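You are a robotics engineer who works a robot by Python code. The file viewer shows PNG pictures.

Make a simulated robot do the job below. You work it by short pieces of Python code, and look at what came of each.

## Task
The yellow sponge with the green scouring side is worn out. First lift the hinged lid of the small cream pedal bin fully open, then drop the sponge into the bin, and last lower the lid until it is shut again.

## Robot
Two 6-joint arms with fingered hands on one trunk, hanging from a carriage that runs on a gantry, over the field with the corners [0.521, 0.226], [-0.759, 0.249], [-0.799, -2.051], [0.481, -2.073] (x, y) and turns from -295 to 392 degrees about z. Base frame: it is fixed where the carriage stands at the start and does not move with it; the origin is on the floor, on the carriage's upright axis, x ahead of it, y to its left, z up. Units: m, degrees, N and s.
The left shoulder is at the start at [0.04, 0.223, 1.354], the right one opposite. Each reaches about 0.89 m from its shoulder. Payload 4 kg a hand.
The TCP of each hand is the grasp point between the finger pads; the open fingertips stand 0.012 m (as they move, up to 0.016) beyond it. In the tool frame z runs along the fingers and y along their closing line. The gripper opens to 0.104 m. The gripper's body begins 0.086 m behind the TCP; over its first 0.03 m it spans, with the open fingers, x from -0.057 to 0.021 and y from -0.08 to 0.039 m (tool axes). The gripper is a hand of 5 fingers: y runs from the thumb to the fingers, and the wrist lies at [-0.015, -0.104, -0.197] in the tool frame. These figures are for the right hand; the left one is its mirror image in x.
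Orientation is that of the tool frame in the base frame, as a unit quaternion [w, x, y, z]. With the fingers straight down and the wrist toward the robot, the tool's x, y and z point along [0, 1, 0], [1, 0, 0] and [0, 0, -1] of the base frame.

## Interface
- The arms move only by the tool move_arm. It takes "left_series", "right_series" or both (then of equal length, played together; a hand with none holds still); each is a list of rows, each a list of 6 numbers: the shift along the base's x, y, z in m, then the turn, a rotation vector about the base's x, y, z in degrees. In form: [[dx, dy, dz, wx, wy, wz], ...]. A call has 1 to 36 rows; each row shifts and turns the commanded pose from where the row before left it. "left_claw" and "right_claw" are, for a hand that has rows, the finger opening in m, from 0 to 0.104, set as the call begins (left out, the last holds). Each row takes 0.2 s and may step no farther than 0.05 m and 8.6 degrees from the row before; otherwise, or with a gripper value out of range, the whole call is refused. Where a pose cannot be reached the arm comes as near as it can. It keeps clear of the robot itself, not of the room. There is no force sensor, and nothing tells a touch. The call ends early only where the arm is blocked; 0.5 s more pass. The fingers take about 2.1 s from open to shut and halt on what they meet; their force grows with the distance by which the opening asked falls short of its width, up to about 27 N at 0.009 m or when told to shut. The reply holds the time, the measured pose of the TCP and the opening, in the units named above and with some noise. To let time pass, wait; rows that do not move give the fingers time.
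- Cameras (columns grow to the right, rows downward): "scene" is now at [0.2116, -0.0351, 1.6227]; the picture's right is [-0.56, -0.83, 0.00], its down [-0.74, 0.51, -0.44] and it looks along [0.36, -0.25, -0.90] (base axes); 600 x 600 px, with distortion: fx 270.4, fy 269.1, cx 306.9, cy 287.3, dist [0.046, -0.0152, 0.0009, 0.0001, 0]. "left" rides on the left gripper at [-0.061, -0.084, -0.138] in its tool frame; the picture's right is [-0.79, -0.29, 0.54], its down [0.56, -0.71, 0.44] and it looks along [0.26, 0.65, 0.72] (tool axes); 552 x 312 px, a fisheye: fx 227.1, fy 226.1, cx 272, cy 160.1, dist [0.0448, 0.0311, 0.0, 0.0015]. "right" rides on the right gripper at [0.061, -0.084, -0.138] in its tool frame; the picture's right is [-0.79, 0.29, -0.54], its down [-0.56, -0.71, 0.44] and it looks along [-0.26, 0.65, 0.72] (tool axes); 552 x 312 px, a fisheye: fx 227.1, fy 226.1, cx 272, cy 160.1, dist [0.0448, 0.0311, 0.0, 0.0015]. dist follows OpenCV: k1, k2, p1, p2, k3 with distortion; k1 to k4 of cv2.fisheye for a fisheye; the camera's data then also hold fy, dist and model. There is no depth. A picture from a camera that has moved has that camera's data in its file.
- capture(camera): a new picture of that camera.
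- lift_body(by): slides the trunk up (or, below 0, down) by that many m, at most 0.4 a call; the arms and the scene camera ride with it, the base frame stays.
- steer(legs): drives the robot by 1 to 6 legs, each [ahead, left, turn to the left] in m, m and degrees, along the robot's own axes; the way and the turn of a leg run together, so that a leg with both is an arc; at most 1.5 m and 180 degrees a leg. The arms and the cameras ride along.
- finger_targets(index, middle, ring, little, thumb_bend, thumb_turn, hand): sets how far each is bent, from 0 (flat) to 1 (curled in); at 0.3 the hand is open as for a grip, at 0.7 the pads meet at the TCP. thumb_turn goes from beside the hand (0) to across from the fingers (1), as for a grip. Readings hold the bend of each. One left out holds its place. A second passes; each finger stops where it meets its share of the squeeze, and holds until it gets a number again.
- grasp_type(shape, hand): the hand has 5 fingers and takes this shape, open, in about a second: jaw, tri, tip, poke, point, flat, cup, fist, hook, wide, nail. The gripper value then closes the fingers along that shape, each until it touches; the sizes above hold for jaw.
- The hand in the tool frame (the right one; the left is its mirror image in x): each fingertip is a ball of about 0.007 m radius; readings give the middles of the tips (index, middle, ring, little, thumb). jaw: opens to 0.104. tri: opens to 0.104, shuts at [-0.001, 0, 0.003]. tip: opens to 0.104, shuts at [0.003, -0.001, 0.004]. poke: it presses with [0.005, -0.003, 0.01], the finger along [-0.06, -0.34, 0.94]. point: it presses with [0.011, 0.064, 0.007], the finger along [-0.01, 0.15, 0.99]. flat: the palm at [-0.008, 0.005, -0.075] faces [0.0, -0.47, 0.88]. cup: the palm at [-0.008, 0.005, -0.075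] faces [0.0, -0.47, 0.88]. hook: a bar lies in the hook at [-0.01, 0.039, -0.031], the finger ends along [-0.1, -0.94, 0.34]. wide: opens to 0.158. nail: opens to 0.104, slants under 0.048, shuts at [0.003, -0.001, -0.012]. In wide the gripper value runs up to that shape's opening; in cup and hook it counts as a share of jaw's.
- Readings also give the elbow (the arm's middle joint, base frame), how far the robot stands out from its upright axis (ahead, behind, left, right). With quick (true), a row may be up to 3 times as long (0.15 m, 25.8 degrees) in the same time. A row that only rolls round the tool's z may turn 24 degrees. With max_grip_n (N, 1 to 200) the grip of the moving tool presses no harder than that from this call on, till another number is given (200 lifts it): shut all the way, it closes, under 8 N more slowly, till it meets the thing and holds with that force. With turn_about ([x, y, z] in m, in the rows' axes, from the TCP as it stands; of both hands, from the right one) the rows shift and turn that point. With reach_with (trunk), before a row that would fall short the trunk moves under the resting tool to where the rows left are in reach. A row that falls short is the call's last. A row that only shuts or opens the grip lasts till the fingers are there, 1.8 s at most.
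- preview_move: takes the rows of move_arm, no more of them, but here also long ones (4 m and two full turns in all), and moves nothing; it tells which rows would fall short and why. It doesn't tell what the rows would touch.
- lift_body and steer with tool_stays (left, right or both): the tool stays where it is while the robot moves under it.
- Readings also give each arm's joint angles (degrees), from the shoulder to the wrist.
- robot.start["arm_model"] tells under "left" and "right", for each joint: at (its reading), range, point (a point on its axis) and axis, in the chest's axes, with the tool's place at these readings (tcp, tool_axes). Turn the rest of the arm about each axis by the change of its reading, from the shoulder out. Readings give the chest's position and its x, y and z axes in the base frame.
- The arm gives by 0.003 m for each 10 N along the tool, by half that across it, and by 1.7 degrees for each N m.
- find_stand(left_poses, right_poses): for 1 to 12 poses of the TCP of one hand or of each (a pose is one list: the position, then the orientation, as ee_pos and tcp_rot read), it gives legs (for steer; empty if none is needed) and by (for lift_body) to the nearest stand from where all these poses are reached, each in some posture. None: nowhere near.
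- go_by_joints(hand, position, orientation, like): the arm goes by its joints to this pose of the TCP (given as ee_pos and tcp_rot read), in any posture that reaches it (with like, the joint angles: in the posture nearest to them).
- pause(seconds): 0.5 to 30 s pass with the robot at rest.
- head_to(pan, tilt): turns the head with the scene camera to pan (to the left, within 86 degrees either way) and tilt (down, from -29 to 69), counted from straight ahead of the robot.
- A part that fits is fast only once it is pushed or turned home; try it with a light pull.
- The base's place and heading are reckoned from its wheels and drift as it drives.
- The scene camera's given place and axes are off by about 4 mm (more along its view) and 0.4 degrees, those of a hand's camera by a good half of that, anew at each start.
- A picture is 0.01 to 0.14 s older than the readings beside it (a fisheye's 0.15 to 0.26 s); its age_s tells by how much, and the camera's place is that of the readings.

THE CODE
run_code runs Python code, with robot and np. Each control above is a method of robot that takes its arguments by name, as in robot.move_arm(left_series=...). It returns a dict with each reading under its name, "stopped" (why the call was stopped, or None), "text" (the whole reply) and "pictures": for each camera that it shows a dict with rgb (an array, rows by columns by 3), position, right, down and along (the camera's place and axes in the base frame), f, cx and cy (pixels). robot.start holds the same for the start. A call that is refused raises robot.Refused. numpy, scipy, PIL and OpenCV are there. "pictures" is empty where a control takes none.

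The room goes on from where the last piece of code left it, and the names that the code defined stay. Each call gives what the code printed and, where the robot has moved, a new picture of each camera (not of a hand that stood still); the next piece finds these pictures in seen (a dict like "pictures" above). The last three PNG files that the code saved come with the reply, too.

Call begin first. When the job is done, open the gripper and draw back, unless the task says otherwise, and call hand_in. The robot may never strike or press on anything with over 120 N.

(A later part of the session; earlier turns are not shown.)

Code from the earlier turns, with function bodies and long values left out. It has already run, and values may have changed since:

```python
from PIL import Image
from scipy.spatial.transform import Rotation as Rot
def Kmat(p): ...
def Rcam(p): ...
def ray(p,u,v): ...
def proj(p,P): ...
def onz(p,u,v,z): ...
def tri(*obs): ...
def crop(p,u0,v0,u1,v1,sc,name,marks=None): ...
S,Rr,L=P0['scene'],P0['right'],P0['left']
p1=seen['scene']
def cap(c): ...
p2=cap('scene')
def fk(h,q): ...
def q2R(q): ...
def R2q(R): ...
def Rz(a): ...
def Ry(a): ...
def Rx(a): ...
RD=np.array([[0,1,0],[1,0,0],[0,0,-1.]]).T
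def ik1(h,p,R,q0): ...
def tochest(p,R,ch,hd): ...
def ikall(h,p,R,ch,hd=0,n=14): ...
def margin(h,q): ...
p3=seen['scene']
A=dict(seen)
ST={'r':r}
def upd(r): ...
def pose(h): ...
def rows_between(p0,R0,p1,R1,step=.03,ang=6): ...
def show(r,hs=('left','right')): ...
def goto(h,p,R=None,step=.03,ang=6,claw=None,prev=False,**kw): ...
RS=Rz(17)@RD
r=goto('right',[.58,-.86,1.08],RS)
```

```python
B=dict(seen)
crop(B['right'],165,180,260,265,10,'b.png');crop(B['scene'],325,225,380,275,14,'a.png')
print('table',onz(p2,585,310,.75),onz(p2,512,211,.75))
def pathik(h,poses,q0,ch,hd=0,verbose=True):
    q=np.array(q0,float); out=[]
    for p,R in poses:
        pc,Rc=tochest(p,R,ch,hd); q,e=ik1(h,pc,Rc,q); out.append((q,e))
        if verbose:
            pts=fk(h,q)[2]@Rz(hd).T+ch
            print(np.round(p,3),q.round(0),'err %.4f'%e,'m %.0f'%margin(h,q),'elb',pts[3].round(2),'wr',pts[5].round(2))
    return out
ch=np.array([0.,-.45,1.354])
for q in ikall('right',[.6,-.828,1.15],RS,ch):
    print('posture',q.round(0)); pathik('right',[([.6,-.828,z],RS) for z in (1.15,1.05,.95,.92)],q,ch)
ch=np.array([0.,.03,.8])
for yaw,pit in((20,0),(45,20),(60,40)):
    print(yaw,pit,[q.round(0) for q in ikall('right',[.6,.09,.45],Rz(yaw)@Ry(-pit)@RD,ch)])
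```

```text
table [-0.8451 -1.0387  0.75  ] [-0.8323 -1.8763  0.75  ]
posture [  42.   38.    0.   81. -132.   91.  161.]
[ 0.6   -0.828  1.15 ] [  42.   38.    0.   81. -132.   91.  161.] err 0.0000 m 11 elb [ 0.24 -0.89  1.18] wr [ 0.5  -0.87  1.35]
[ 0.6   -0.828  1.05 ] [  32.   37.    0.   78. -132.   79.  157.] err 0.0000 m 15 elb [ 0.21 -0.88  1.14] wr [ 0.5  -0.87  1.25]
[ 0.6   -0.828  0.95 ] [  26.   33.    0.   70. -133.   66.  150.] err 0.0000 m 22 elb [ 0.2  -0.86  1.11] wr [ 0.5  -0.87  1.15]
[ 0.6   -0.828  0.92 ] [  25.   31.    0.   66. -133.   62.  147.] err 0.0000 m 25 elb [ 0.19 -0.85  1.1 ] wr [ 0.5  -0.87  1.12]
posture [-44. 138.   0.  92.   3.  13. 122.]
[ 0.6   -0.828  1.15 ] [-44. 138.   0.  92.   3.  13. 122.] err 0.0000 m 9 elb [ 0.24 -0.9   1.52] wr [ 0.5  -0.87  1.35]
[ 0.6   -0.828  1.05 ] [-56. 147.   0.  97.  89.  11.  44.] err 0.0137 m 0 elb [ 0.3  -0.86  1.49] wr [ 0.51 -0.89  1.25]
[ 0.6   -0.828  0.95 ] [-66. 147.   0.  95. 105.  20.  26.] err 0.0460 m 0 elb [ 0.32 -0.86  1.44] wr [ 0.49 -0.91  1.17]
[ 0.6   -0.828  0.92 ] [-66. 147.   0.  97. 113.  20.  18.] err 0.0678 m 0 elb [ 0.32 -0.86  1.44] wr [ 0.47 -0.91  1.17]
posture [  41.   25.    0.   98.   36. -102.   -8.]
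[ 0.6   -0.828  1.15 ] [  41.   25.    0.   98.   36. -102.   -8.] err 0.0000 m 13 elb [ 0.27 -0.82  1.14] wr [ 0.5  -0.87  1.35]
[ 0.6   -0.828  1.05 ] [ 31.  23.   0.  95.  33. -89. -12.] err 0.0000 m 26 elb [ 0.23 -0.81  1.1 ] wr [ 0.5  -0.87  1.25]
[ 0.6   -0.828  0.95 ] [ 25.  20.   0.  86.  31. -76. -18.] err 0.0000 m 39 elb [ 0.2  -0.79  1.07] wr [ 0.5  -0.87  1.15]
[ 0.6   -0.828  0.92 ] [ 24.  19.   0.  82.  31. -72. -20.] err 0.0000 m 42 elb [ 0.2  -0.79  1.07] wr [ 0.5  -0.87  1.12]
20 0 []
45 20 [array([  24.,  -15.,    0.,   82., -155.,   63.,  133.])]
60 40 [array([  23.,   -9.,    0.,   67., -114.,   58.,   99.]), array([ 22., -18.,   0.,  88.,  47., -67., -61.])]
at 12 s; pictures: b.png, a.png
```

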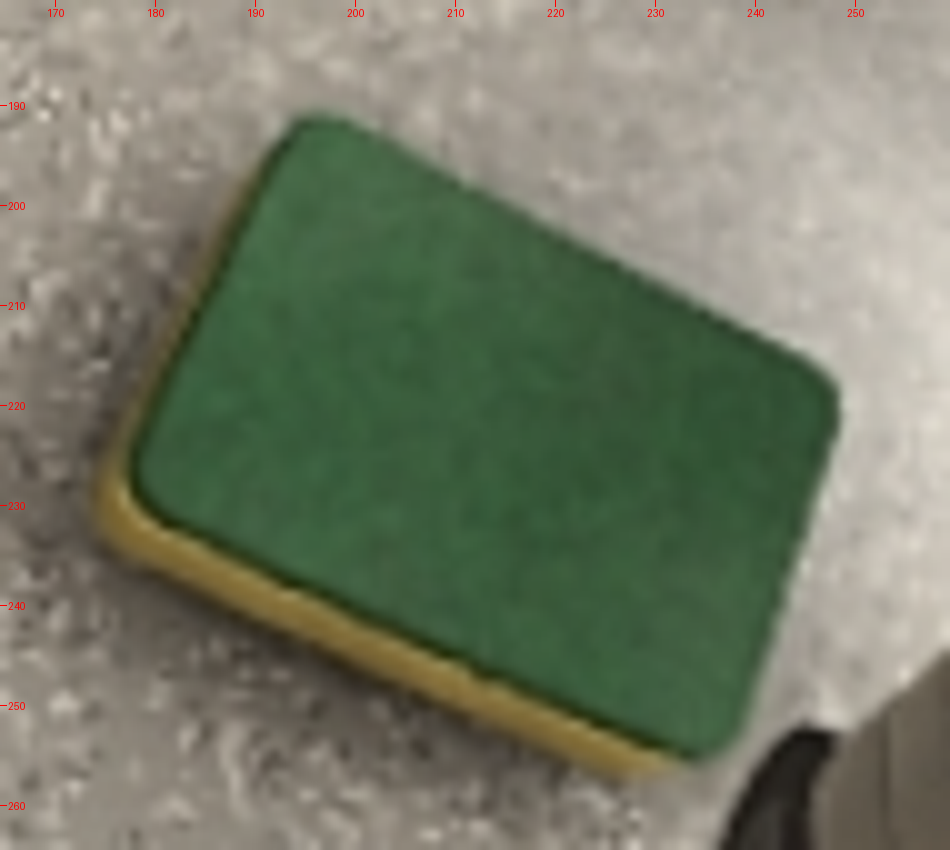

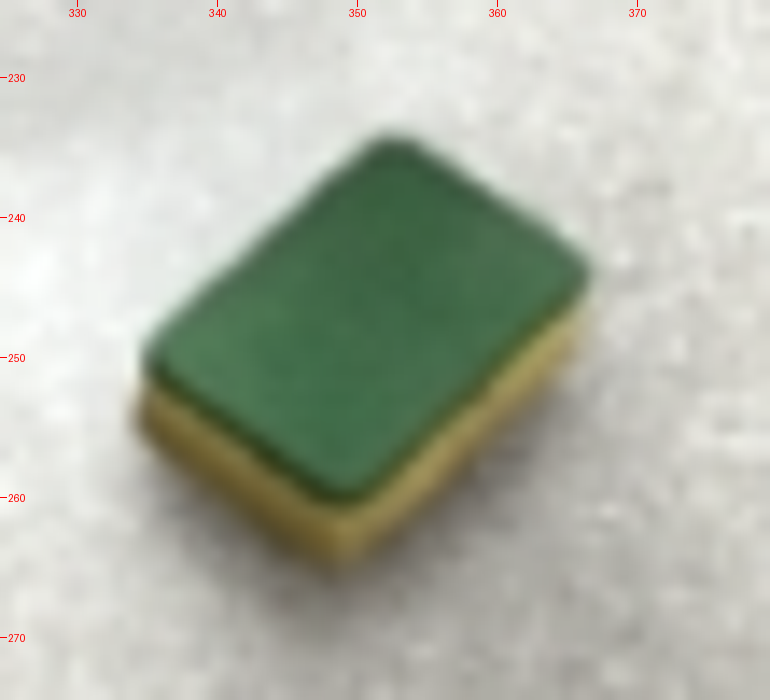

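```python
print(tri((B['scene'],334.5,250),(A['right'],237,213.8),(B['right'],194.5,189.5),(Rr,362.5,289.5)))
print(tri((A['right'],237,213.8),(B['right'],194.5,189.5)))
print(tri((B['scene'],349,260.5),(A['right'],234,245),(B['right'],177,229.5)))
print(tri((B['scene'],367.5,244),(B['right'],237,257)))
print(tri((B['scene'],352,233.3),(B['right'],250,217.5),(Rr,380.5,288.3)))
r=upd(robot.lift_body(by=0.06)); 
r=upd(robot.steer(legs=[[-0.27,-0.05,0]])); show(r)
p,R=pose('right')
try:
    r=upd(robot.go_by_joints(hand='right',position=[float(p[0]),float(p[1]),1.17],orientation=R2q(RS),like=[40,38,0,81,-132,88,160])); show(r)
except robot.Refused as e: print(e)
```

```text
(array([ 0.6109, -0.7697,  0.9406]), [0.0028, 0.0023, 0.0018, 0.0044])
(array([ 0.6129, -0.7694,  0.9334]), [0.0006, 0.0006])
(array([ 0.5515, -0.789 ,  0.9381]), [0.0015, 0.0017, 0.0025])
(array([ 0.577 , -0.8784,  0.9382]), [0.0009, 0.0009])
(array([ 0.6411, -0.8608,  0.9378]), [0.0005, 0.0013, 0.0018])
t 15.4 stopped None chest [-0.2973, -0.449, 1.4114] [-0.2984, -0.4476, 0.1]
  left [0.3109, -0.3189, 1.3486] [0.0, 0.705, 0.709, 0.0] gap 0.1036 q [61.5, -22.5, 0.0, 90.3, -22.5, -114.7, -0.1] elb [0.0355, -0.3551, 1.2845]
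  right [0.2937, -0.8777, 1.1667] [0.001, 0.625, 0.78, 0.001] gap 0.1039 q [-45.7, 138.3, 0.0, 100.7, 82.3, 0.4, 46.5] elb [-0.0481, -0.8967, 1.5696]
t 20.3 stopped None chest [-0.298, -0.4505, 1.4108] [-0.2988, -0.4477, 0.1]
  left [0.3095, -0.3183, 1.3483] [0.0, 0.705, 0.709, 0.0] gap 0.1036 q [61.8, -22.4, 0.0, 90.1, -22.4, -114.9, 0.0] elb [0.0362, -0.3548, 1.2864]
  right [0.2928, -0.8787, 1.1689] [0.0, 0.594, 0.804, 0.0] gap 0.1039 q [37.4, 44.3, 0.0, 76.0, -125.1, 83.6, 155.3] elb [-0.0832, -0.9115, 1.2331]
at 20 s; pictures: scene, right, left
```

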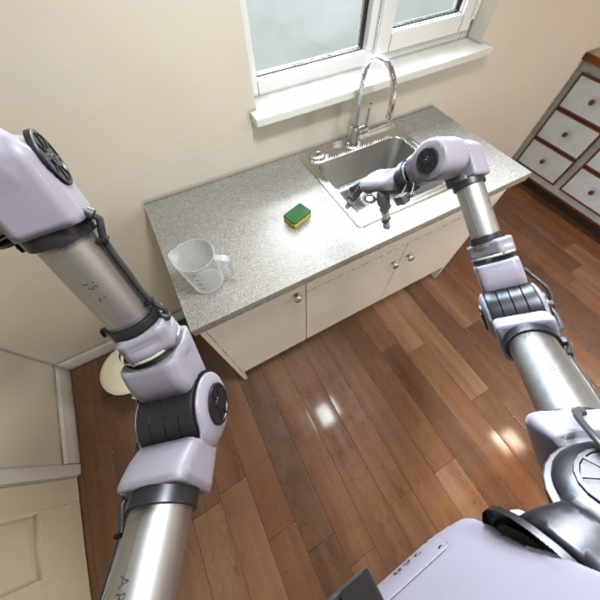

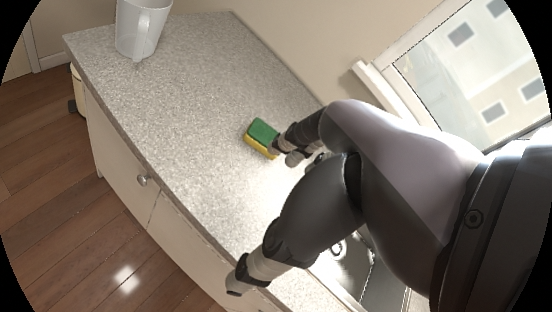

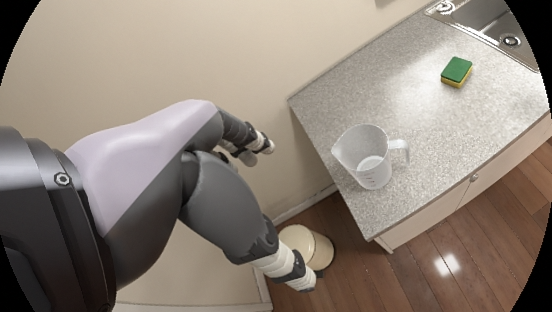

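```python
C=dict(seen)
r=upd(robot.steer(legs=[[0.30,0.0,0]])); show(r)
r=goto('right',[.595,-.822,1.02],RS)
```

```text
t 22.2 stopped None chest [0.0085, -0.4489, 1.4106] [0.0064, -0.4491, -0.0]
  left [0.6173, -0.3225, 1.3496] [0.0, 0.708, 0.706, 0.0] gap 0.1036 q [61.9, -22.4, 0.0, 90.0, -22.4, -115.0, 0.0] elb [0.3428, -0.3598, 1.2847]
  right [0.5965, -0.8806, 1.1719] [0.0, 0.596, 0.803, 0.0] gap 0.1039 q [37.5, 44.2, 0.0, 75.9, -125.2, 83.6, 155.2] elb [0.2195, -0.9134, 1.2353]
t 23.9 stopped None chest [0.0068, -0.45, 1.411] [0.0064, -0.4491, -0.0]
  right [0.5924, -0.8231, 1.0204] [0.0, 0.596, 0.803, 0.0] gap 0.1039 q [24.1, 34.2, 0.0, 75.3, -132.4, 68.4, 153.3] elb [0.1892, -0.8662, 1.1635]
at 24 s; pictures: scene, right, left
```

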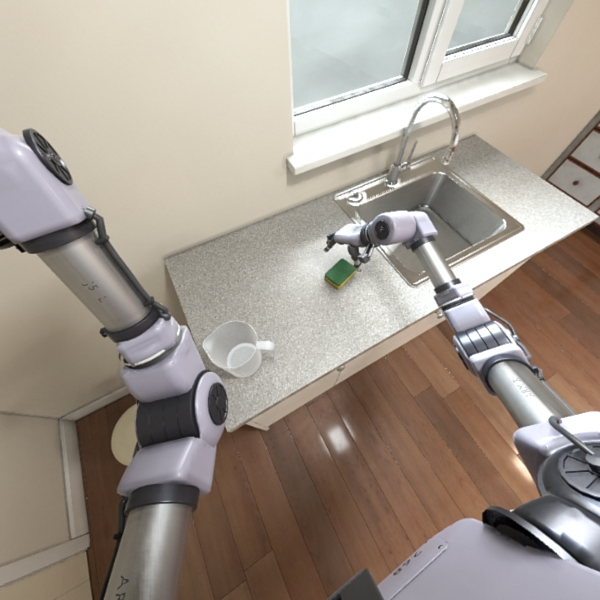

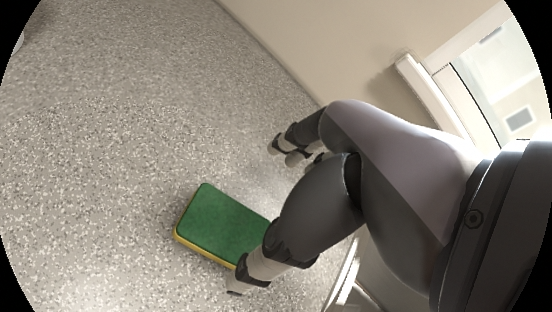

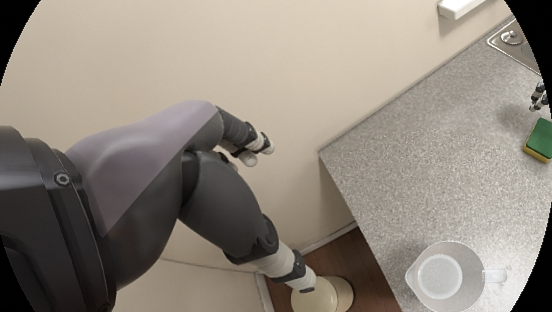

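```python
D=dict(seen)
SC=np.array([[.612,-.7695,.937],[.5515,-.789,.937],[.577,-.8784,.937],[.641,-.861,.937]])
mk=np.r_[SC,SC-[0,0,.03]]
crop(D['right'],160,170,290,285,8,'b.png',mk);crop(D['scene'],315,245,370,300,14,'a.png',mk);crop(D['left'],510,105,552,175,12,'c.png',mk)
```

```text
at 24 s; pictures: b.png, a.png, c.png
```

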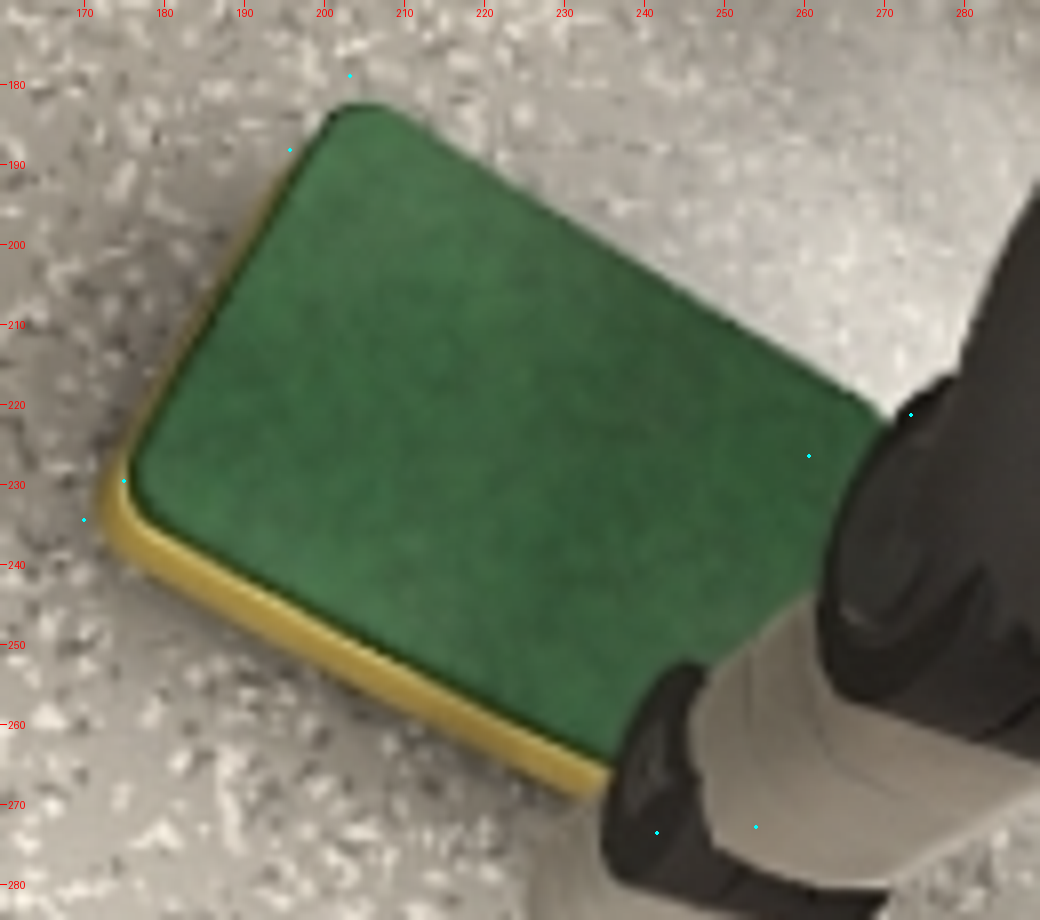

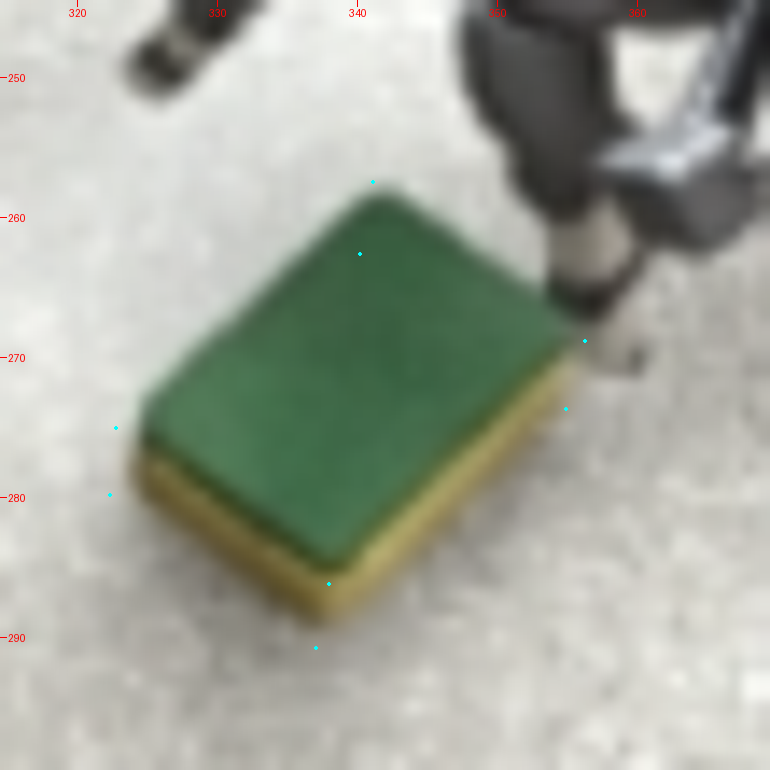

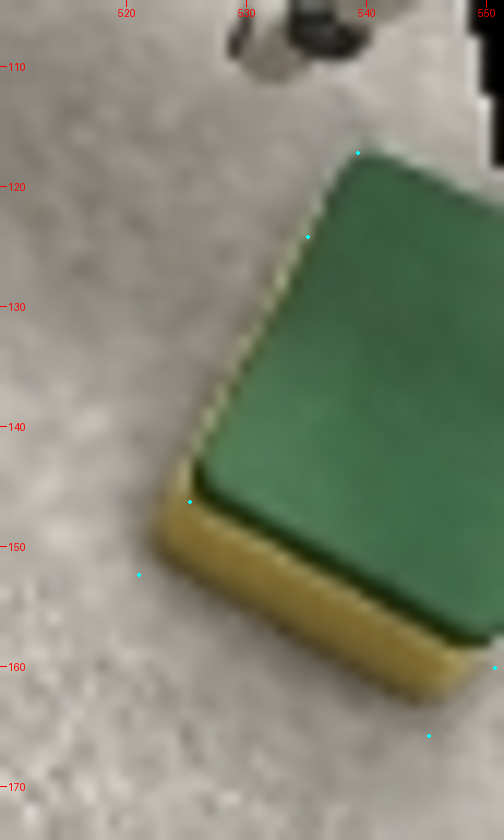

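```python
r=goto('right',[.594,-.821,.96],RS,step=.02)
r=goto('right',[.594,-.821,.927],RS,step=.01)
Image.fromarray(cap('right')['rgb']).save('a.png')
r=upd(robot.move_arm(right_series=[[0]*6]*3,right_claw=0.0,max_grip_n=10)); show(r,('right',)); print(r['right_fingertips'],r['right_bend'])
```

```text
t 25.1 stopped None chest [0.0066, -0.4499, 1.411] [0.0064, -0.4491, -0.0]
  right [0.595, -0.8207, 0.9579] [-0.001, 0.593, 0.805, 0.0] gap 0.1039 q [22.9, 30.3, 0.0, 66.4, -132.5, 60.6, 146.1] elb [0.1898, -0.8469, 1.1457]
t 26.3 stopped None chest [0.0067, -0.4499, 1.411] [0.0064, -0.4491, -0.0]
  right [0.5937, -0.822, 0.9272] [-0.003, 0.596, 0.803, -0.001] gap 0.1039 q [22.4, 28.9, 0.0, 61.7, -132.1, 56.4, 142.9] elb [0.1895, -0.839, 1.1431]
t 28.8 stopped None chest [0.0067, -0.4499, 1.411] [0.0064, -0.4491, -0.0]
  right [0.5939, -0.8219, 0.9275] [-0.003, 0.596, 0.803, 0.0] gap 0.0649 q [22.4, 28.9, 0.0, 61.8, -132.1, 56.4, 142.9] elb [0.1895, -0.839, 1.1431]
[[0.0108, 0.0551, 0.0046], [-0.0097, 0.0279, 0.0054], [-0.028, 0.0265, 0.0014], [-0.0485, 0.0212, -0.0113], [0.0002, -0.039, 0.0034]] [0.32, 0.54, 0.54, 0.6, 0.46, 0.99]
at 29 s; pictures: scene, right, a.png
```

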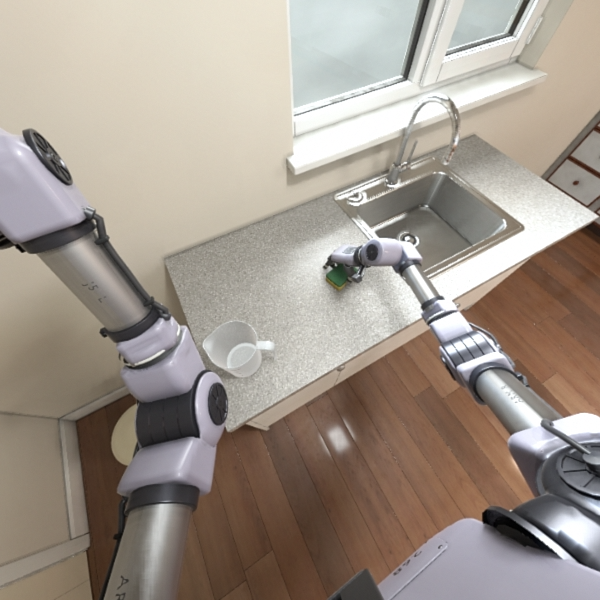

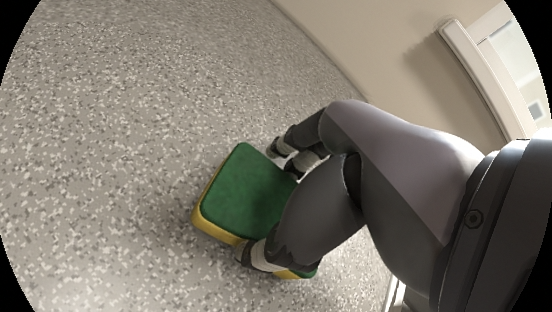

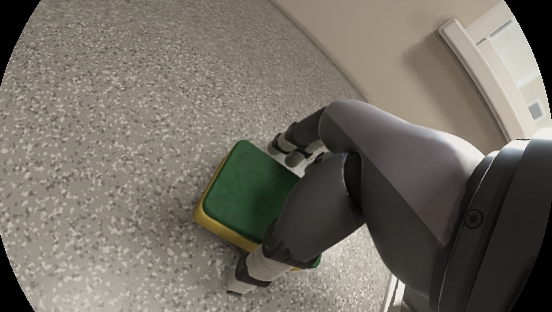

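```python
r=upd(robot.move_arm(right_series=[[0]*6]*2,right_claw=0.095))
r=goto('right',[.592,-.822,.9305],RS,step=.01)
r=upd(robot.move_arm(right_series=[[0]*6]*3,right_claw=0.0,max_grip_n=10)); show(r,('right',)); print(r['right_fingertips'],r['right_bend'])
```

```text
t 32.9 stopped None chest [0.0066, -0.4499, 1.411] [0.0064, -0.4491, -0.0]
  right [0.5922, -0.8209, 0.9302] [0.002, 0.596, 0.803, 0.0] gap 0.0936 q [21.7, 29.1, 0.0, 63.4, -132.3, 56.4, 143.7] elb [0.1841, -0.8385, 1.1412]
t 35.0 stopped None chest [0.0067, -0.4499, 1.411] [0.0064, -0.4491, -0.0]
  right [0.5923, -0.821, 0.9302] [0.002, 0.596, 0.803, 0.0] gap 0.0526 q [21.8, 29.1, 0.0, 63.3, -132.3, 56.4, 143.7] elb [0.1841, -0.8385, 1.1412]
[[0.0082, 0.0321, 0.0032], [-0.0109, 0.0295, 0.0043], [-0.0277, 0.0255, 0.0], [-0.047, 0.021, -0.0124], [0.0016, -0.0392, 0.0028]] [0.5, 0.53, 0.55, 0.6, 0.48, 0.99]
at 35 s; pictures: scene, right
```

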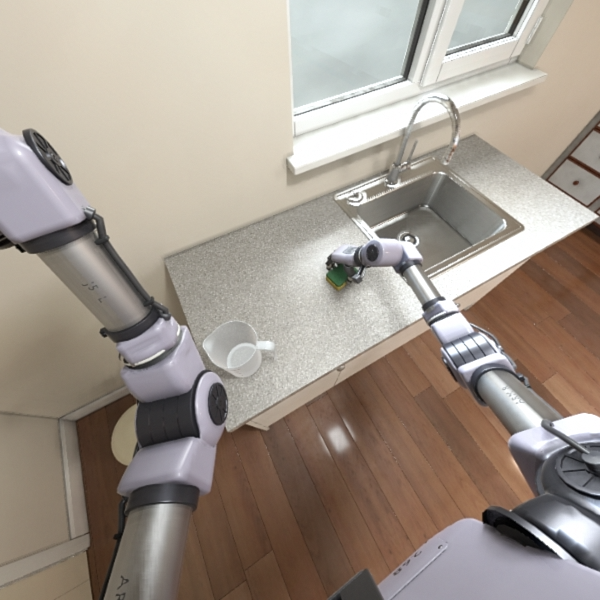

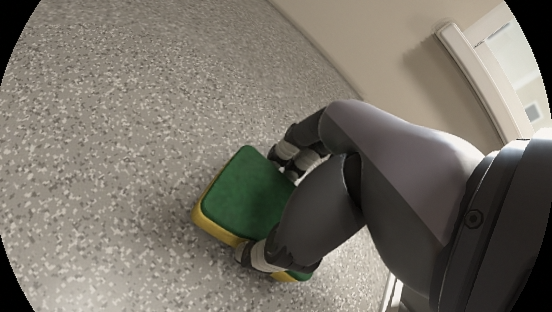

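```python
r=goto('right',[.592,-.821,.97],RS,step=.008)
r=goto('right',[.57,-.80,1.13],RS,step=.025); print(r['right_fingertips'],r['right_bend'])
```

```text
t 38.7 stopped None chest [0.0067, -0.4499, 1.411] [0.0064, -0.4491, -0.0]
  right [0.5915, -0.8216, 0.9701] [0.002, 0.593, 0.805, 0.0] gap 0.0077 q [22.1, 31.5, 0.0, 69.5, -132.4, 61.8, 147.9] elb [0.1847, -0.8502, 1.1516]
t 40.6 stopped None chest [0.0067, -0.4499, 1.411] [0.0064, -0.4491, -0.0]
  right [0.5709, -0.8, 1.13] [-0.001, 0.593, 0.805, -0.002] gap 0.0073 q [28.5, 38.8, 0.0, 90.6, -130.8, 83.3, 165.0] elb [0.1994, -0.8887, 1.1885]
[[0.0061, 0.002, 0.0033], [-0.0098, 0.0004, 0.0044], [-0.026, 0.0031, 0.0005], [-0.0436, 0.0024, -0.0117], [-0.0005, -0.0347, 0.0031]] [0.7, 0.71, 0.71, 0.72, 0.57, 1.0]
at 41 s; pictures: scene, right
```

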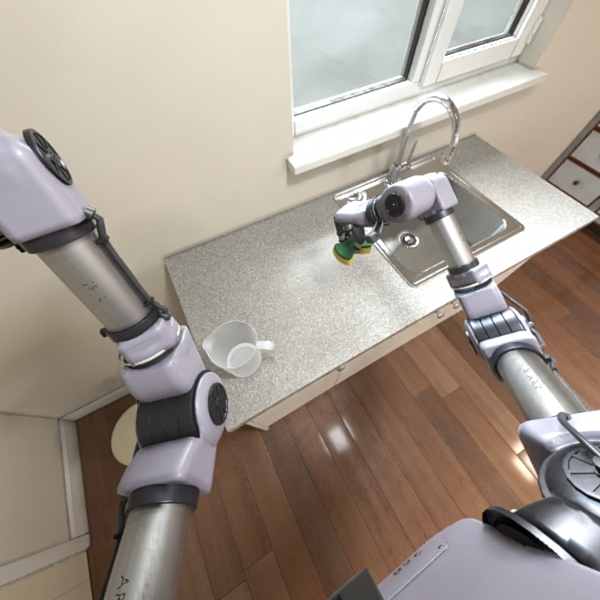

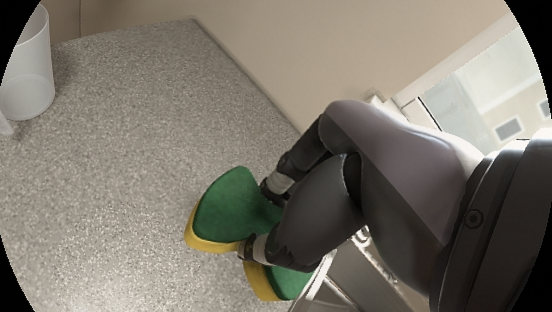

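```python
crop(seen['right'],170,150,330,312,5,'a.png')
r=upd(robot.pause(seconds=3)); print(r['right_finger_gap'],r['right_fingertips'],r['right_bend'])
crop(cap('right'),170,150,330,312,5,'b.png')
crop(cap('scene'),315,200,395,280,10,'c.png')
```

```text
0.0073 [[0.0061, 0.002, 0.0033], [-0.0098, 0.0004, 0.0044], [-0.026, 0.0031, 0.0005], [-0.0436, 0.0024, -0.0117], [-0.0005, -0.0347, 0.0031]] [0.7, 0.71, 0.71, 0.72, 0.57, 1.0]
at 44 s; pictures: scene, a.png, b.png, c.png
```

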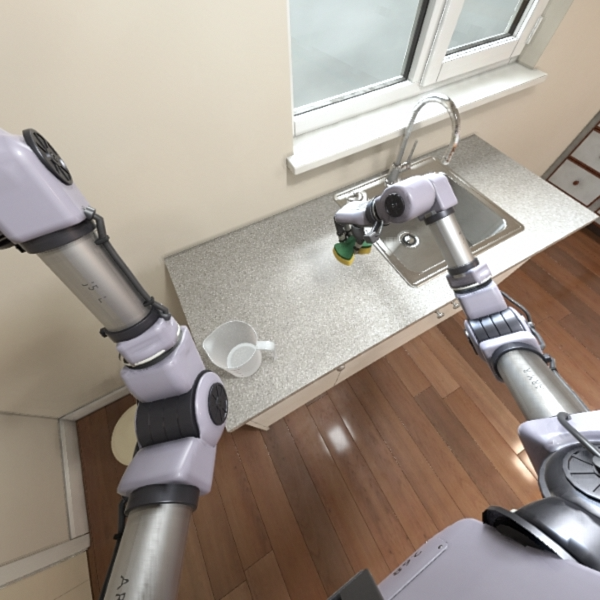

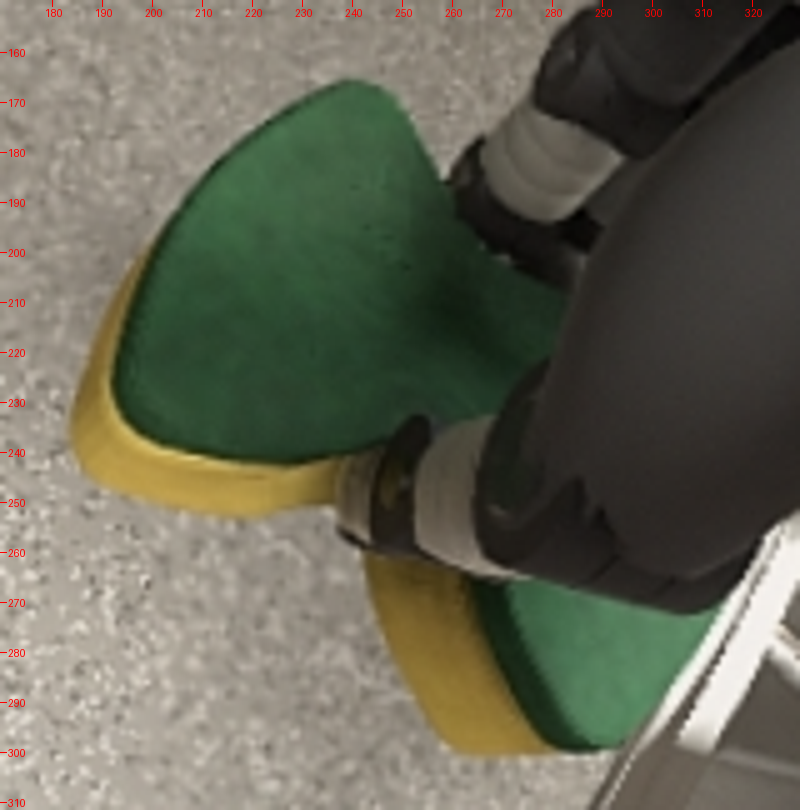

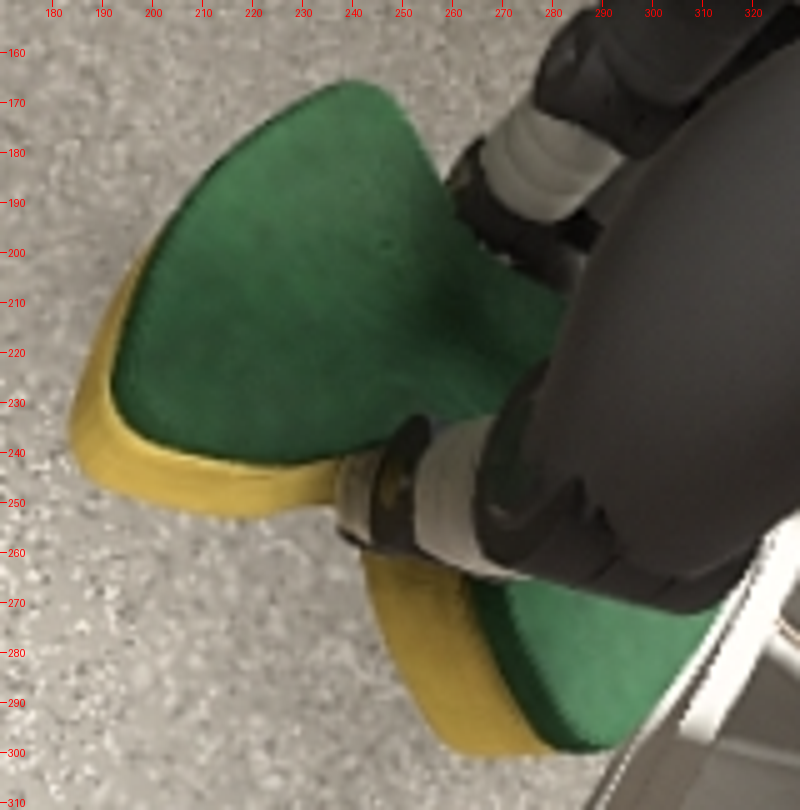

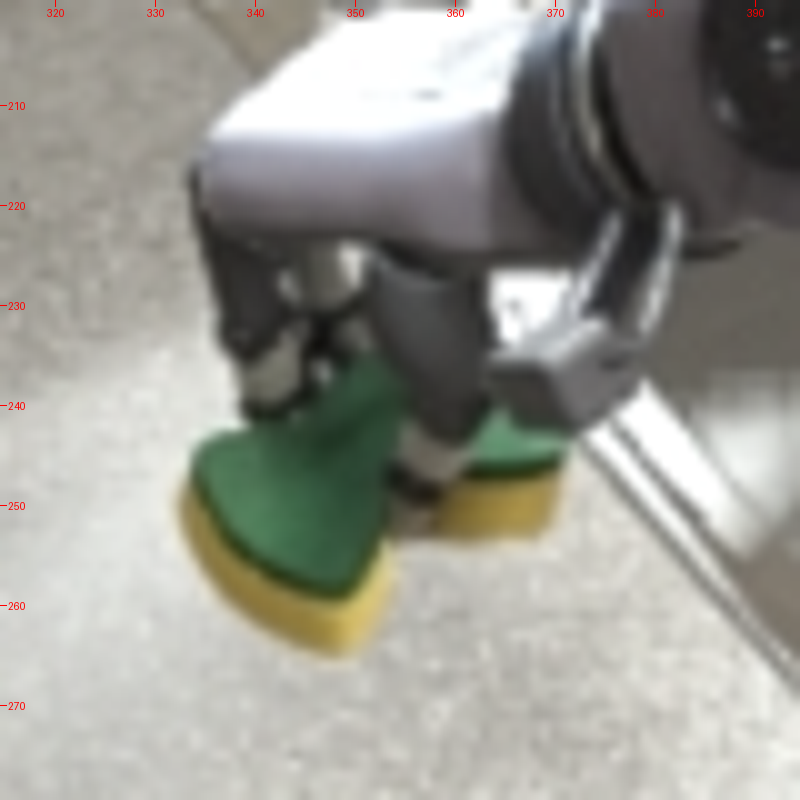

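```python
r=upd(robot.steer(legs=[[-0.38,0.0,0],[0,0.48,0]])); show(r)
r=upd(robot.head_to(pan=0,tilt=50))
BC=np.array([.625,.097,.35]); YAW=-19
def arcpose(a,pitch,H,rad,yaw=YAW,dz=0.0):
    p=H+Rz(yaw)@Ry(a)@np.array([-rad,0,dz]); return p,Rz(yaw)@Ry(-pitch)@RD
H=BC+Rz(YAW)@[.135,0,0]
for ch,hd in (([.05,.03,.70],0),([.05,.03,.75],-10),([.0,.08,.72],-19)):
    ch=np.array(ch); print('==',ch,hd)
    ps=[arcpose(a,80-a*.85,H,.29) for a in range(0,111,22)]
    for q in ikall('left',*ps[2],ch,hd,n=10):
        print('posture',q.round(0)); o=pathik('left',ps[2::-1],q,ch,hd,False); pathik('left',ps,o[-1][0],ch,hd)
```

```text
t 48.6 stopped None chest [-0.3689, 0.0318, 1.4091] [-0.3672, 0.0347, -0.6]
  left [0.2422, 0.1527, 1.348] [0.0, 0.711, 0.703, -0.001] gap 0.1036 q [61.8, -22.4, 0.0, 90.1, -22.4, -114.9, 0.0] elb [-0.0326, 0.1215, 1.2838]
  right [0.193, -0.3221, 1.1293] [0.0, 0.6, 0.8, -0.001] gap 0.0073 q [28.4, 38.8, 0.0, 90.8, -131.1, 83.3, 165.6] elb [-0.1802, -0.4093, 1.1885]
== [0.05 0.03 0.7 ] 0
posture [  12.    4.    0.  136. -159.   70.  172.]
[0.478 0.147 0.35 ] [-22. -13.   0.  95. -37.  49.  26.] err 0.0000 m 10 elb [-0.01  0.17  0.38] wr [0.28 0.23 0.28]
[0.498 0.141 0.459] [ -21.   -5.    0.  122. -101.   22.  100.] err 0.0000 m 18 elb [-0.    0.22  0.37] wr [0.29 0.23 0.46]
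[0.555 0.121 0.551] [  12.    4.    0.  136. -159.   70.  172.] err 0.0009 m 0 elb [0.19 0.27 0.37] wr [0.36 0.2  0.63]
[0.641 0.091 0.615] [  44.   -4.    0.  112. -164.   96.  172.] err 0.0110 m 0 elb [0.35 0.23 0.47] wr [0.48 0.18 0.75]
[0.743 0.056 0.64 ] [  70.   -5.    0.   65. -164.   94.  170.] err 0.0293 m 0 elb [0.42 0.22 0.61] wr [0.64 0.15 0.82]
[0.846 0.021 0.623] [  97.   -8.    0.    2. -164.   64.  166.] err 0.0691 m 0 elb [0.42 0.21 0.77] wr [0.72 0.11 0.81]
== [0.05 0.03 0.75] -10
posture [   1.   29.    0.  141. -164.   58. -161.]
[0.478 0.147 0.35 ] [ -30.   17.    0.  101. -164.  -41. -172.] err 0.0503 m 0 elb [0.01 0.37 0.45] wr [0.27 0.25 0.32]
[0.498 0.141 0.459] [ -27.   25.    0.  124. -164.   -6. -172.] err 0.0260 m 0 elb [0.04 0.41 0.46] wr [0.31 0.24 0.45]
[0.555 0.121 0.551] [   1.   29.    0.  141. -164.   58. -161.] err 0.0006 m 0 elb [0.19 0.4  0.45] wr [0.36 0.2  0.63]
[0.641 0.091 0.615] [  34.   15.    0.  122. -158.   92. -172.] err 0.0158 m 0 elb [0.35 0.3  0.49] wr [0.48 0.17 0.75]
[0.743 0.056 0.64 ] [  56.    6.    0.   86. -164.   99. -172.] err 0.0496 m 0 elb [0.43 0.23 0.59] wr [0.62 0.14 0.82]
[0.846 0.021 0.623] [  79.    3.    0.   34. -164.   82. -172.] err 0.0870 m 0 elb [0.47 0.2  0.71] wr [0.75 0.11 0.82]
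== [0.   0.08 0.72] -19
posture [  9. -23.   0. 141.  -8. -69. -18.]
[0.478 0.147 0.35 ] [-30.   2.   0. 129.  86.   1. -85.] err 0.0637 m 15 elb [-0.02  0.33  0.41] wr [0.28 0.23 0.37]
[0.498 0.141 0.459] [-24. -16.   0. 139.  27. -20. -39.] err 0.0000 m 5 elb [-0.02  0.22  0.41] wr [0.29 0.23 0.46]
[0.555 0.121 0.551] [  9. -23.   0. 141.  -8. -69. -18.] err 0.0000 m 0 elb [0.14 0.13 0.41] wr [0.36 0.2  0.63]
[0.641 0.091 0.615] [ 41. -13.   0. 117. -12. -96.  -6.] err 0.0000 m 10 elb [0.32 0.13 0.49] wr [0.48 0.16 0.75]
[0.743 0.056 0.64 ] [ 66.  -6.   0.  74.  -6. -98.   2.] err 0.0000 m 17 elb [0.41 0.14 0.61] wr [0.63 0.11 0.83]
[0.846 0.021 0.623] [ 94.  -4.   0.  10.  -3. -70.   5.] err 0.0507 m 8 elb [0.42 0.14 0.77] wr [0.73 0.08 0.82]
at 50 s; pictures: scene, right, left
```

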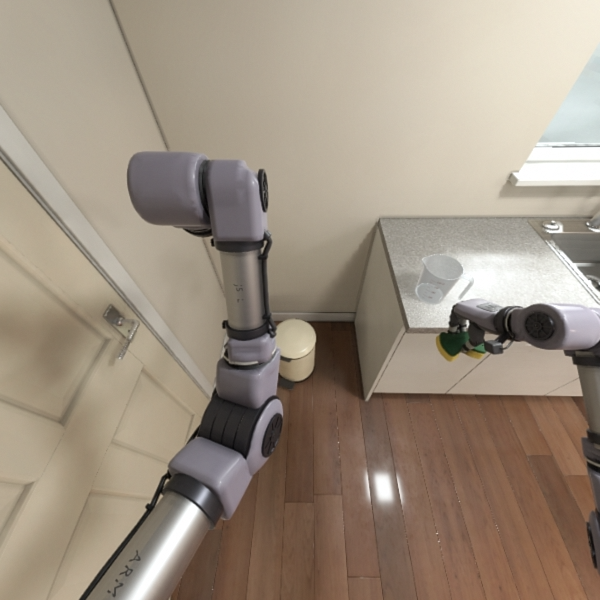

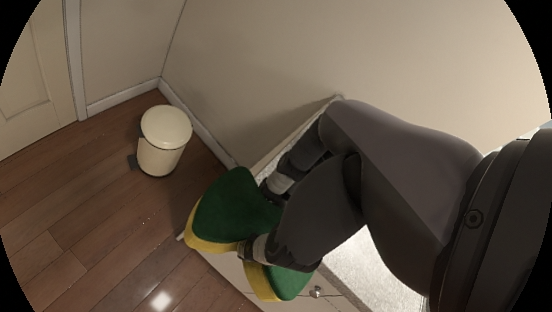

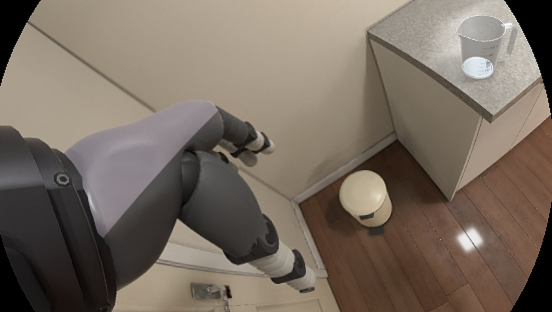

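```python
E=dict(seen)
ch=np.array(r['chest position'])
tgt=([.22,.23,1.10],Rz(-19)@Ry(-25)@RD)
p0,R0=pose('left')
from scipy.spatial.transform import Slerp
def interp(a,b,n):
    sl=Slerp([0,1],Rot.from_matrix([a[1],b[1]]))
    return [(np.array(a[0])*(1-t)+np.array(b[0])*t,sl(t).as_matrix()) for t in np.linspace(0,1,n)]
pathik('left',interp((p0,R0),tgt,6),r['left_joint angles'],ch,0)
goto('left',*tgt,prev=True)
print('handle',tri((E['scene'],118,360),(p3,27,462),(p1,189,337)))
```

```text
[0.242 0.153 1.348] [  62.  -23.    0.   89.  -22. -114.    0.] err 0.0002 m 0 elb [-0.03  0.12  1.29] wr [0.14 0.17 1.55]
[0.238 0.169 1.298] [  52.  -22.    0.   99.  -20. -109.   -5.] err 0.0000 m 1 elb [-0.06  0.13  1.24] wr [0.12 0.19 1.49]
[0.233 0.184 1.249] [  42.  -20.    0.  107.  -14. -102.   -9.] err 0.0000 m 3 elb [-0.09  0.14  1.19] wr [0.1  0.22 1.42]
[0.229 0.199 1.199] [ 32. -16.   0. 112.  -5. -93. -12.] err 0.0000 m 7 elb [-0.13  0.16  1.14] wr [0.08 0.25 1.36]
[0.224 0.215 1.15 ] [ 23. -10.   0. 115.   5. -82. -14.] err 0.0000 m 13 elb [-0.17  0.2   1.11] wr [0.07 0.27 1.3 ]
[0.22 0.23 1.1 ] [ 14.  -3.   0. 114.  16. -69. -17.] err 0.0000 m 20 elb [-0.22  0.24  1.08] wr [0.06 0.3  1.23]
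every row is in reach
left fingertips at the last pose, as now bent (base frame): [[0.267, 0.202, 1.122], [0.275, 0.222, 1.122], [0.28, 0.242, 1.125], [0.277, 0.269, 1.14], [0.17, 0.247, 1.074]]
handle (array([0.2048, 0.5376, 0.9979]), [0.0005, 0.0029, 0.0029])
at 50 s; pictures: scene
```

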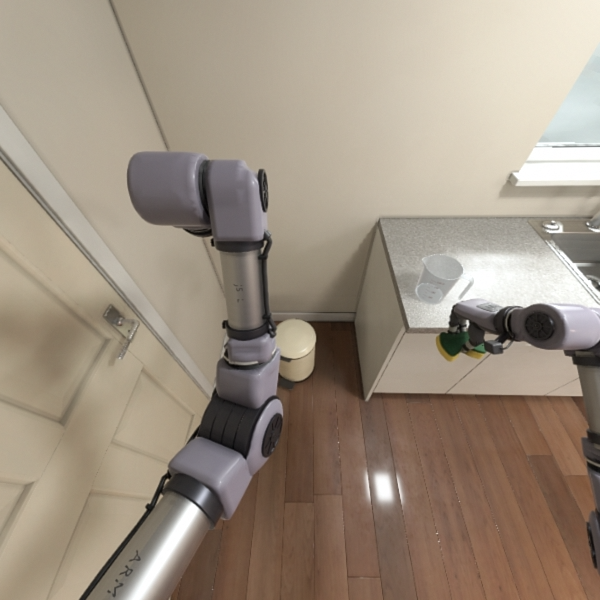

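```python
r=goto('left',*tgt)
tr=([.16,-.06,1.14],Rz(45)@Ry(-15)@RD)
pathik('right',interp(pose('right'),tr,6),r['right_joint angles'],ch,0)
goto('right',*tr,prev=True)
```

```text
t 52.2 stopped None chest [-0.3688, 0.0322, 1.4091] [-0.3672, 0.0352, -0.6]
  left [0.2199, 0.2305, 1.0993] [0.177, 0.796, 0.566, 0.125] gap 0.1036 q [13.5, -2.1, 0.0, 114.7, 15.9, -68.5, -16.5] elb [-0.2148, 0.2417, 1.0852]
[ 0.193 -0.322  1.13 ] [  28.   40.    0.   91. -130.   83.  166.] err 0.0000 m 6 elb [-0.18 -0.41  1.19] wr [ 0.1  -0.37  1.33]
[ 0.187 -0.27   1.132] [  26.   36.    0.   97. -131.   83.  165.] err 0.0000 m 7 elb [-0.18 -0.39  1.17] wr [ 0.09 -0.33  1.32]
[ 0.18  -0.217  1.134] [  25.   30.    0.  101. -132.   84.  163.] err 0.0000 m 9 elb [-0.18 -0.36  1.15] wr [ 0.08 -0.29  1.32]
[ 0.173 -0.165  1.136] [  24.   24.    0.  104. -133.   85.  160.] err 0.0000 m 12 elb [-0.17 -0.33  1.13] wr [ 0.07 -0.25  1.31]
[ 0.167 -0.112  1.138] [  23.   16.    0.  106. -136.   86.  155.] err 0.0000 m 17 elb [-0.17 -0.29  1.12] wr [ 0.07 -0.22  1.31]
[ 0.16 -0.06  1.14] [  22.    8.    0.  107. -139.   86.  149.] err 0.0000 m 23 elb [-0.17 -0.24  1.11] wr [ 0.06 -0.18  1.3 ]
every row is in reach
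right fingertips at the last pose, as now bent (base frame): [[0.158, -0.054, 1.137], [0.168, -0.066, 1.136], [0.18, -0.077, 1.14], [0.189, -0.092, 1.153], [0.136, -0.084, 1.129]]
at 52 s; pictures: scene, left
```

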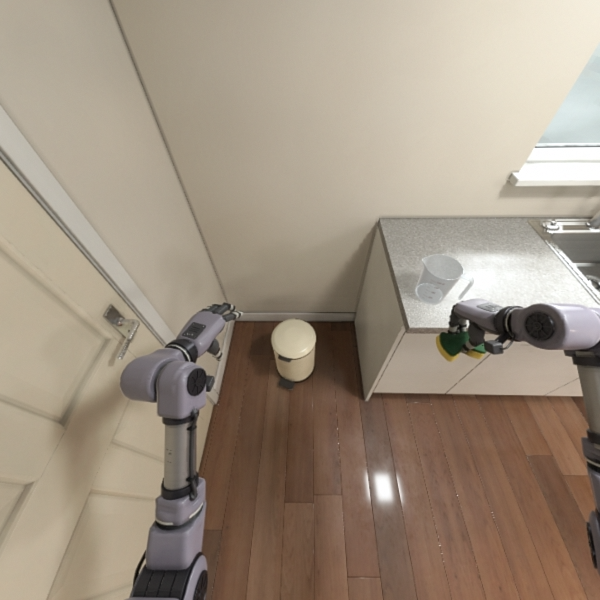

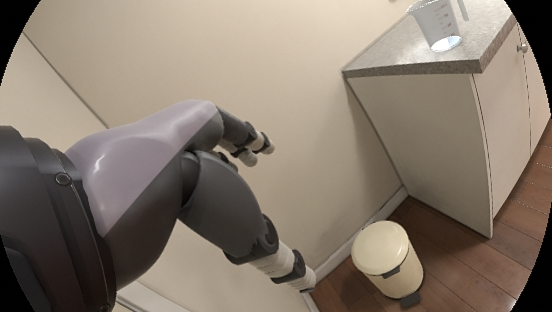

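```python
r=goto('right',*tr)
r=upd(robot.lift_body(by=-0.35)); r=upd(robot.lift_body(by=-0.25)); show(r)
r=upd(robot.head_to(pan=0,tilt=45)); print(r['trunk travel left (down, up)'],r['stands out'])
```

```text
t 54.6 stopped None chest [-0.3688, 0.0323, 1.4091] [-0.3672, 0.0352, -0.6]
  right [0.1606, -0.0613, 1.1397] [0.049, 0.38, 0.916, 0.122] gap 0.0073 q [22.4, 7.4, 0.0, 106.5, -138.6, 86.3, 148.0] elb [-0.1753, -0.2376, 1.1061]
t 63.0 stopped None chest [-0.3682, 0.0328, 0.8096] [-0.3672, 0.0352, -0.6]
  left [0.2196, 0.2302, 0.4995] [0.176, 0.795, 0.567, 0.125] gap 0.1036 q [13.5, -2.1, 0.0, 114.8, 15.8, -68.6, -16.3] elb [-0.2178, 0.2416, 0.4838]
  right [0.1593, -0.0616, 0.5408] [0.049, 0.38, 0.916, 0.122] gap 0.0073 q [22.4, 7.4, 0.0, 106.7, -138.5, 86.3, 148.1] elb [-0.1719, -0.2392, 0.5037]
[-0.143, 0.657] [0.657, 0.094, 0.32, 0.32]
at 64 s; pictures: scene, right, left
```

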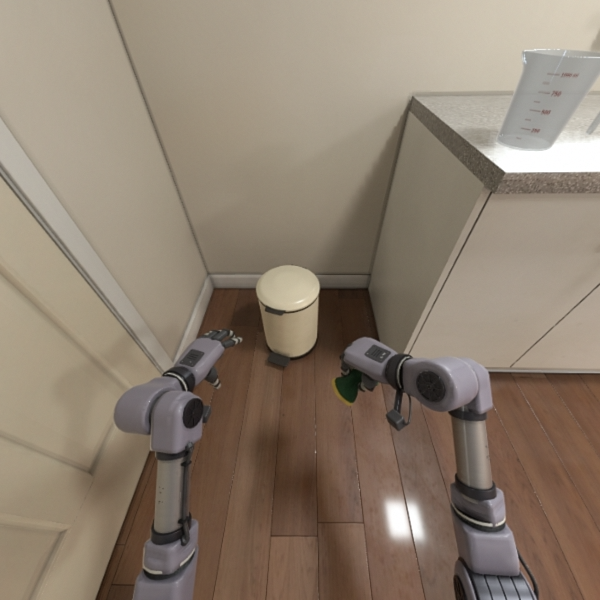

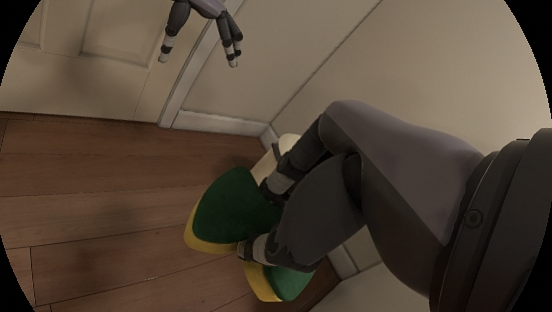

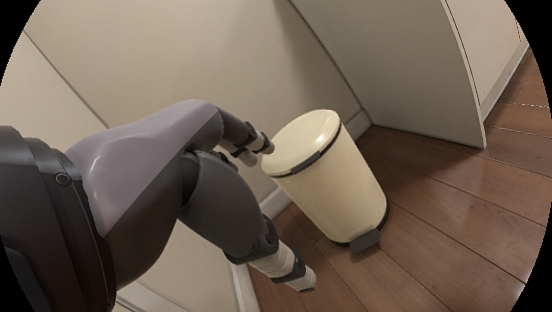

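```python
F=dict(seen)
r=upd(robot.steer(legs=[[0.2,0.0,0]])); show(r)
r=goto('right',[.33,-.08,.54],Rz(12)@Ry(-20)@RD)
r=upd(robot.head_to(pan=8,tilt=52))
```

```text
t 66.3 stopped None chest [-0.1727, 0.0303, 0.81] [-0.1696, 0.0325, -0.7]
  left [0.417, 0.2238, 0.4994] [0.176, 0.795, 0.566, 0.125] gap 0.1036 q [13.4, -2.1, 0.0, 114.7, 15.8, -68.5, -16.4] elb [-0.0211, 0.2404, 0.4822]
  right [0.3562, -0.0661, 0.5402] [0.049, 0.381, 0.915, 0.122] gap 0.0073 q [22.4, 7.4, 0.0, 106.6, -138.5, 86.3, 148.1] elb [0.0209, -0.2413, 0.5065]
t 67.9 stopped None chest [-0.1695, 0.0292, 0.8096] [-0.1695, 0.0325, -0.8]
  right [0.3337, -0.0791, 0.5406] [0.101, 0.584, 0.794, 0.135] gap 0.0072 q [10.6, 1.4, 0.0, 125.9, -163.8, 81.4, 168.3] elb [-0.0422, -0.2026, 0.4777]
at 69 s; pictures: scene, right, left
```

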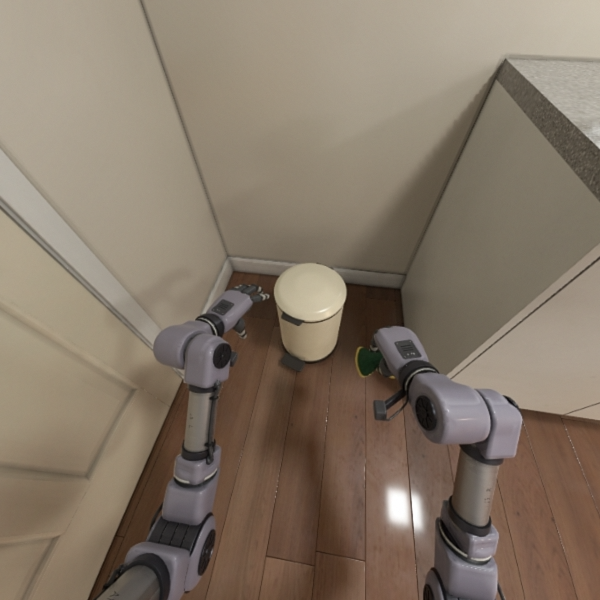

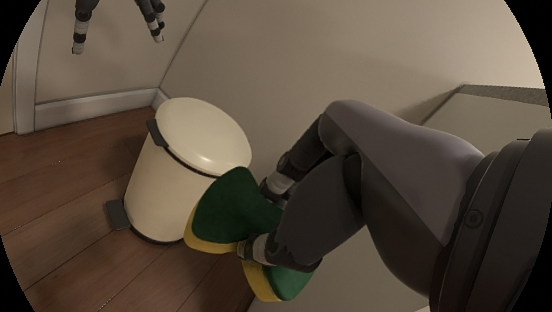

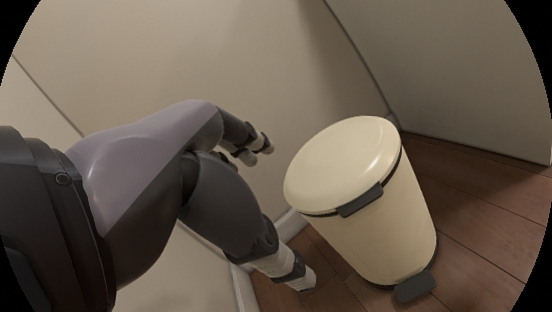

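```python
G=dict(seen)
crop(G['left'],275,105,415,235,8,'a.png');crop(G['right'],135,88,260,195,8,'b.png');crop(G['scene'],265,255,355,340,11,'c.png')
```

```text
at 69 s; pictures: a.png, b.png, c.png
```

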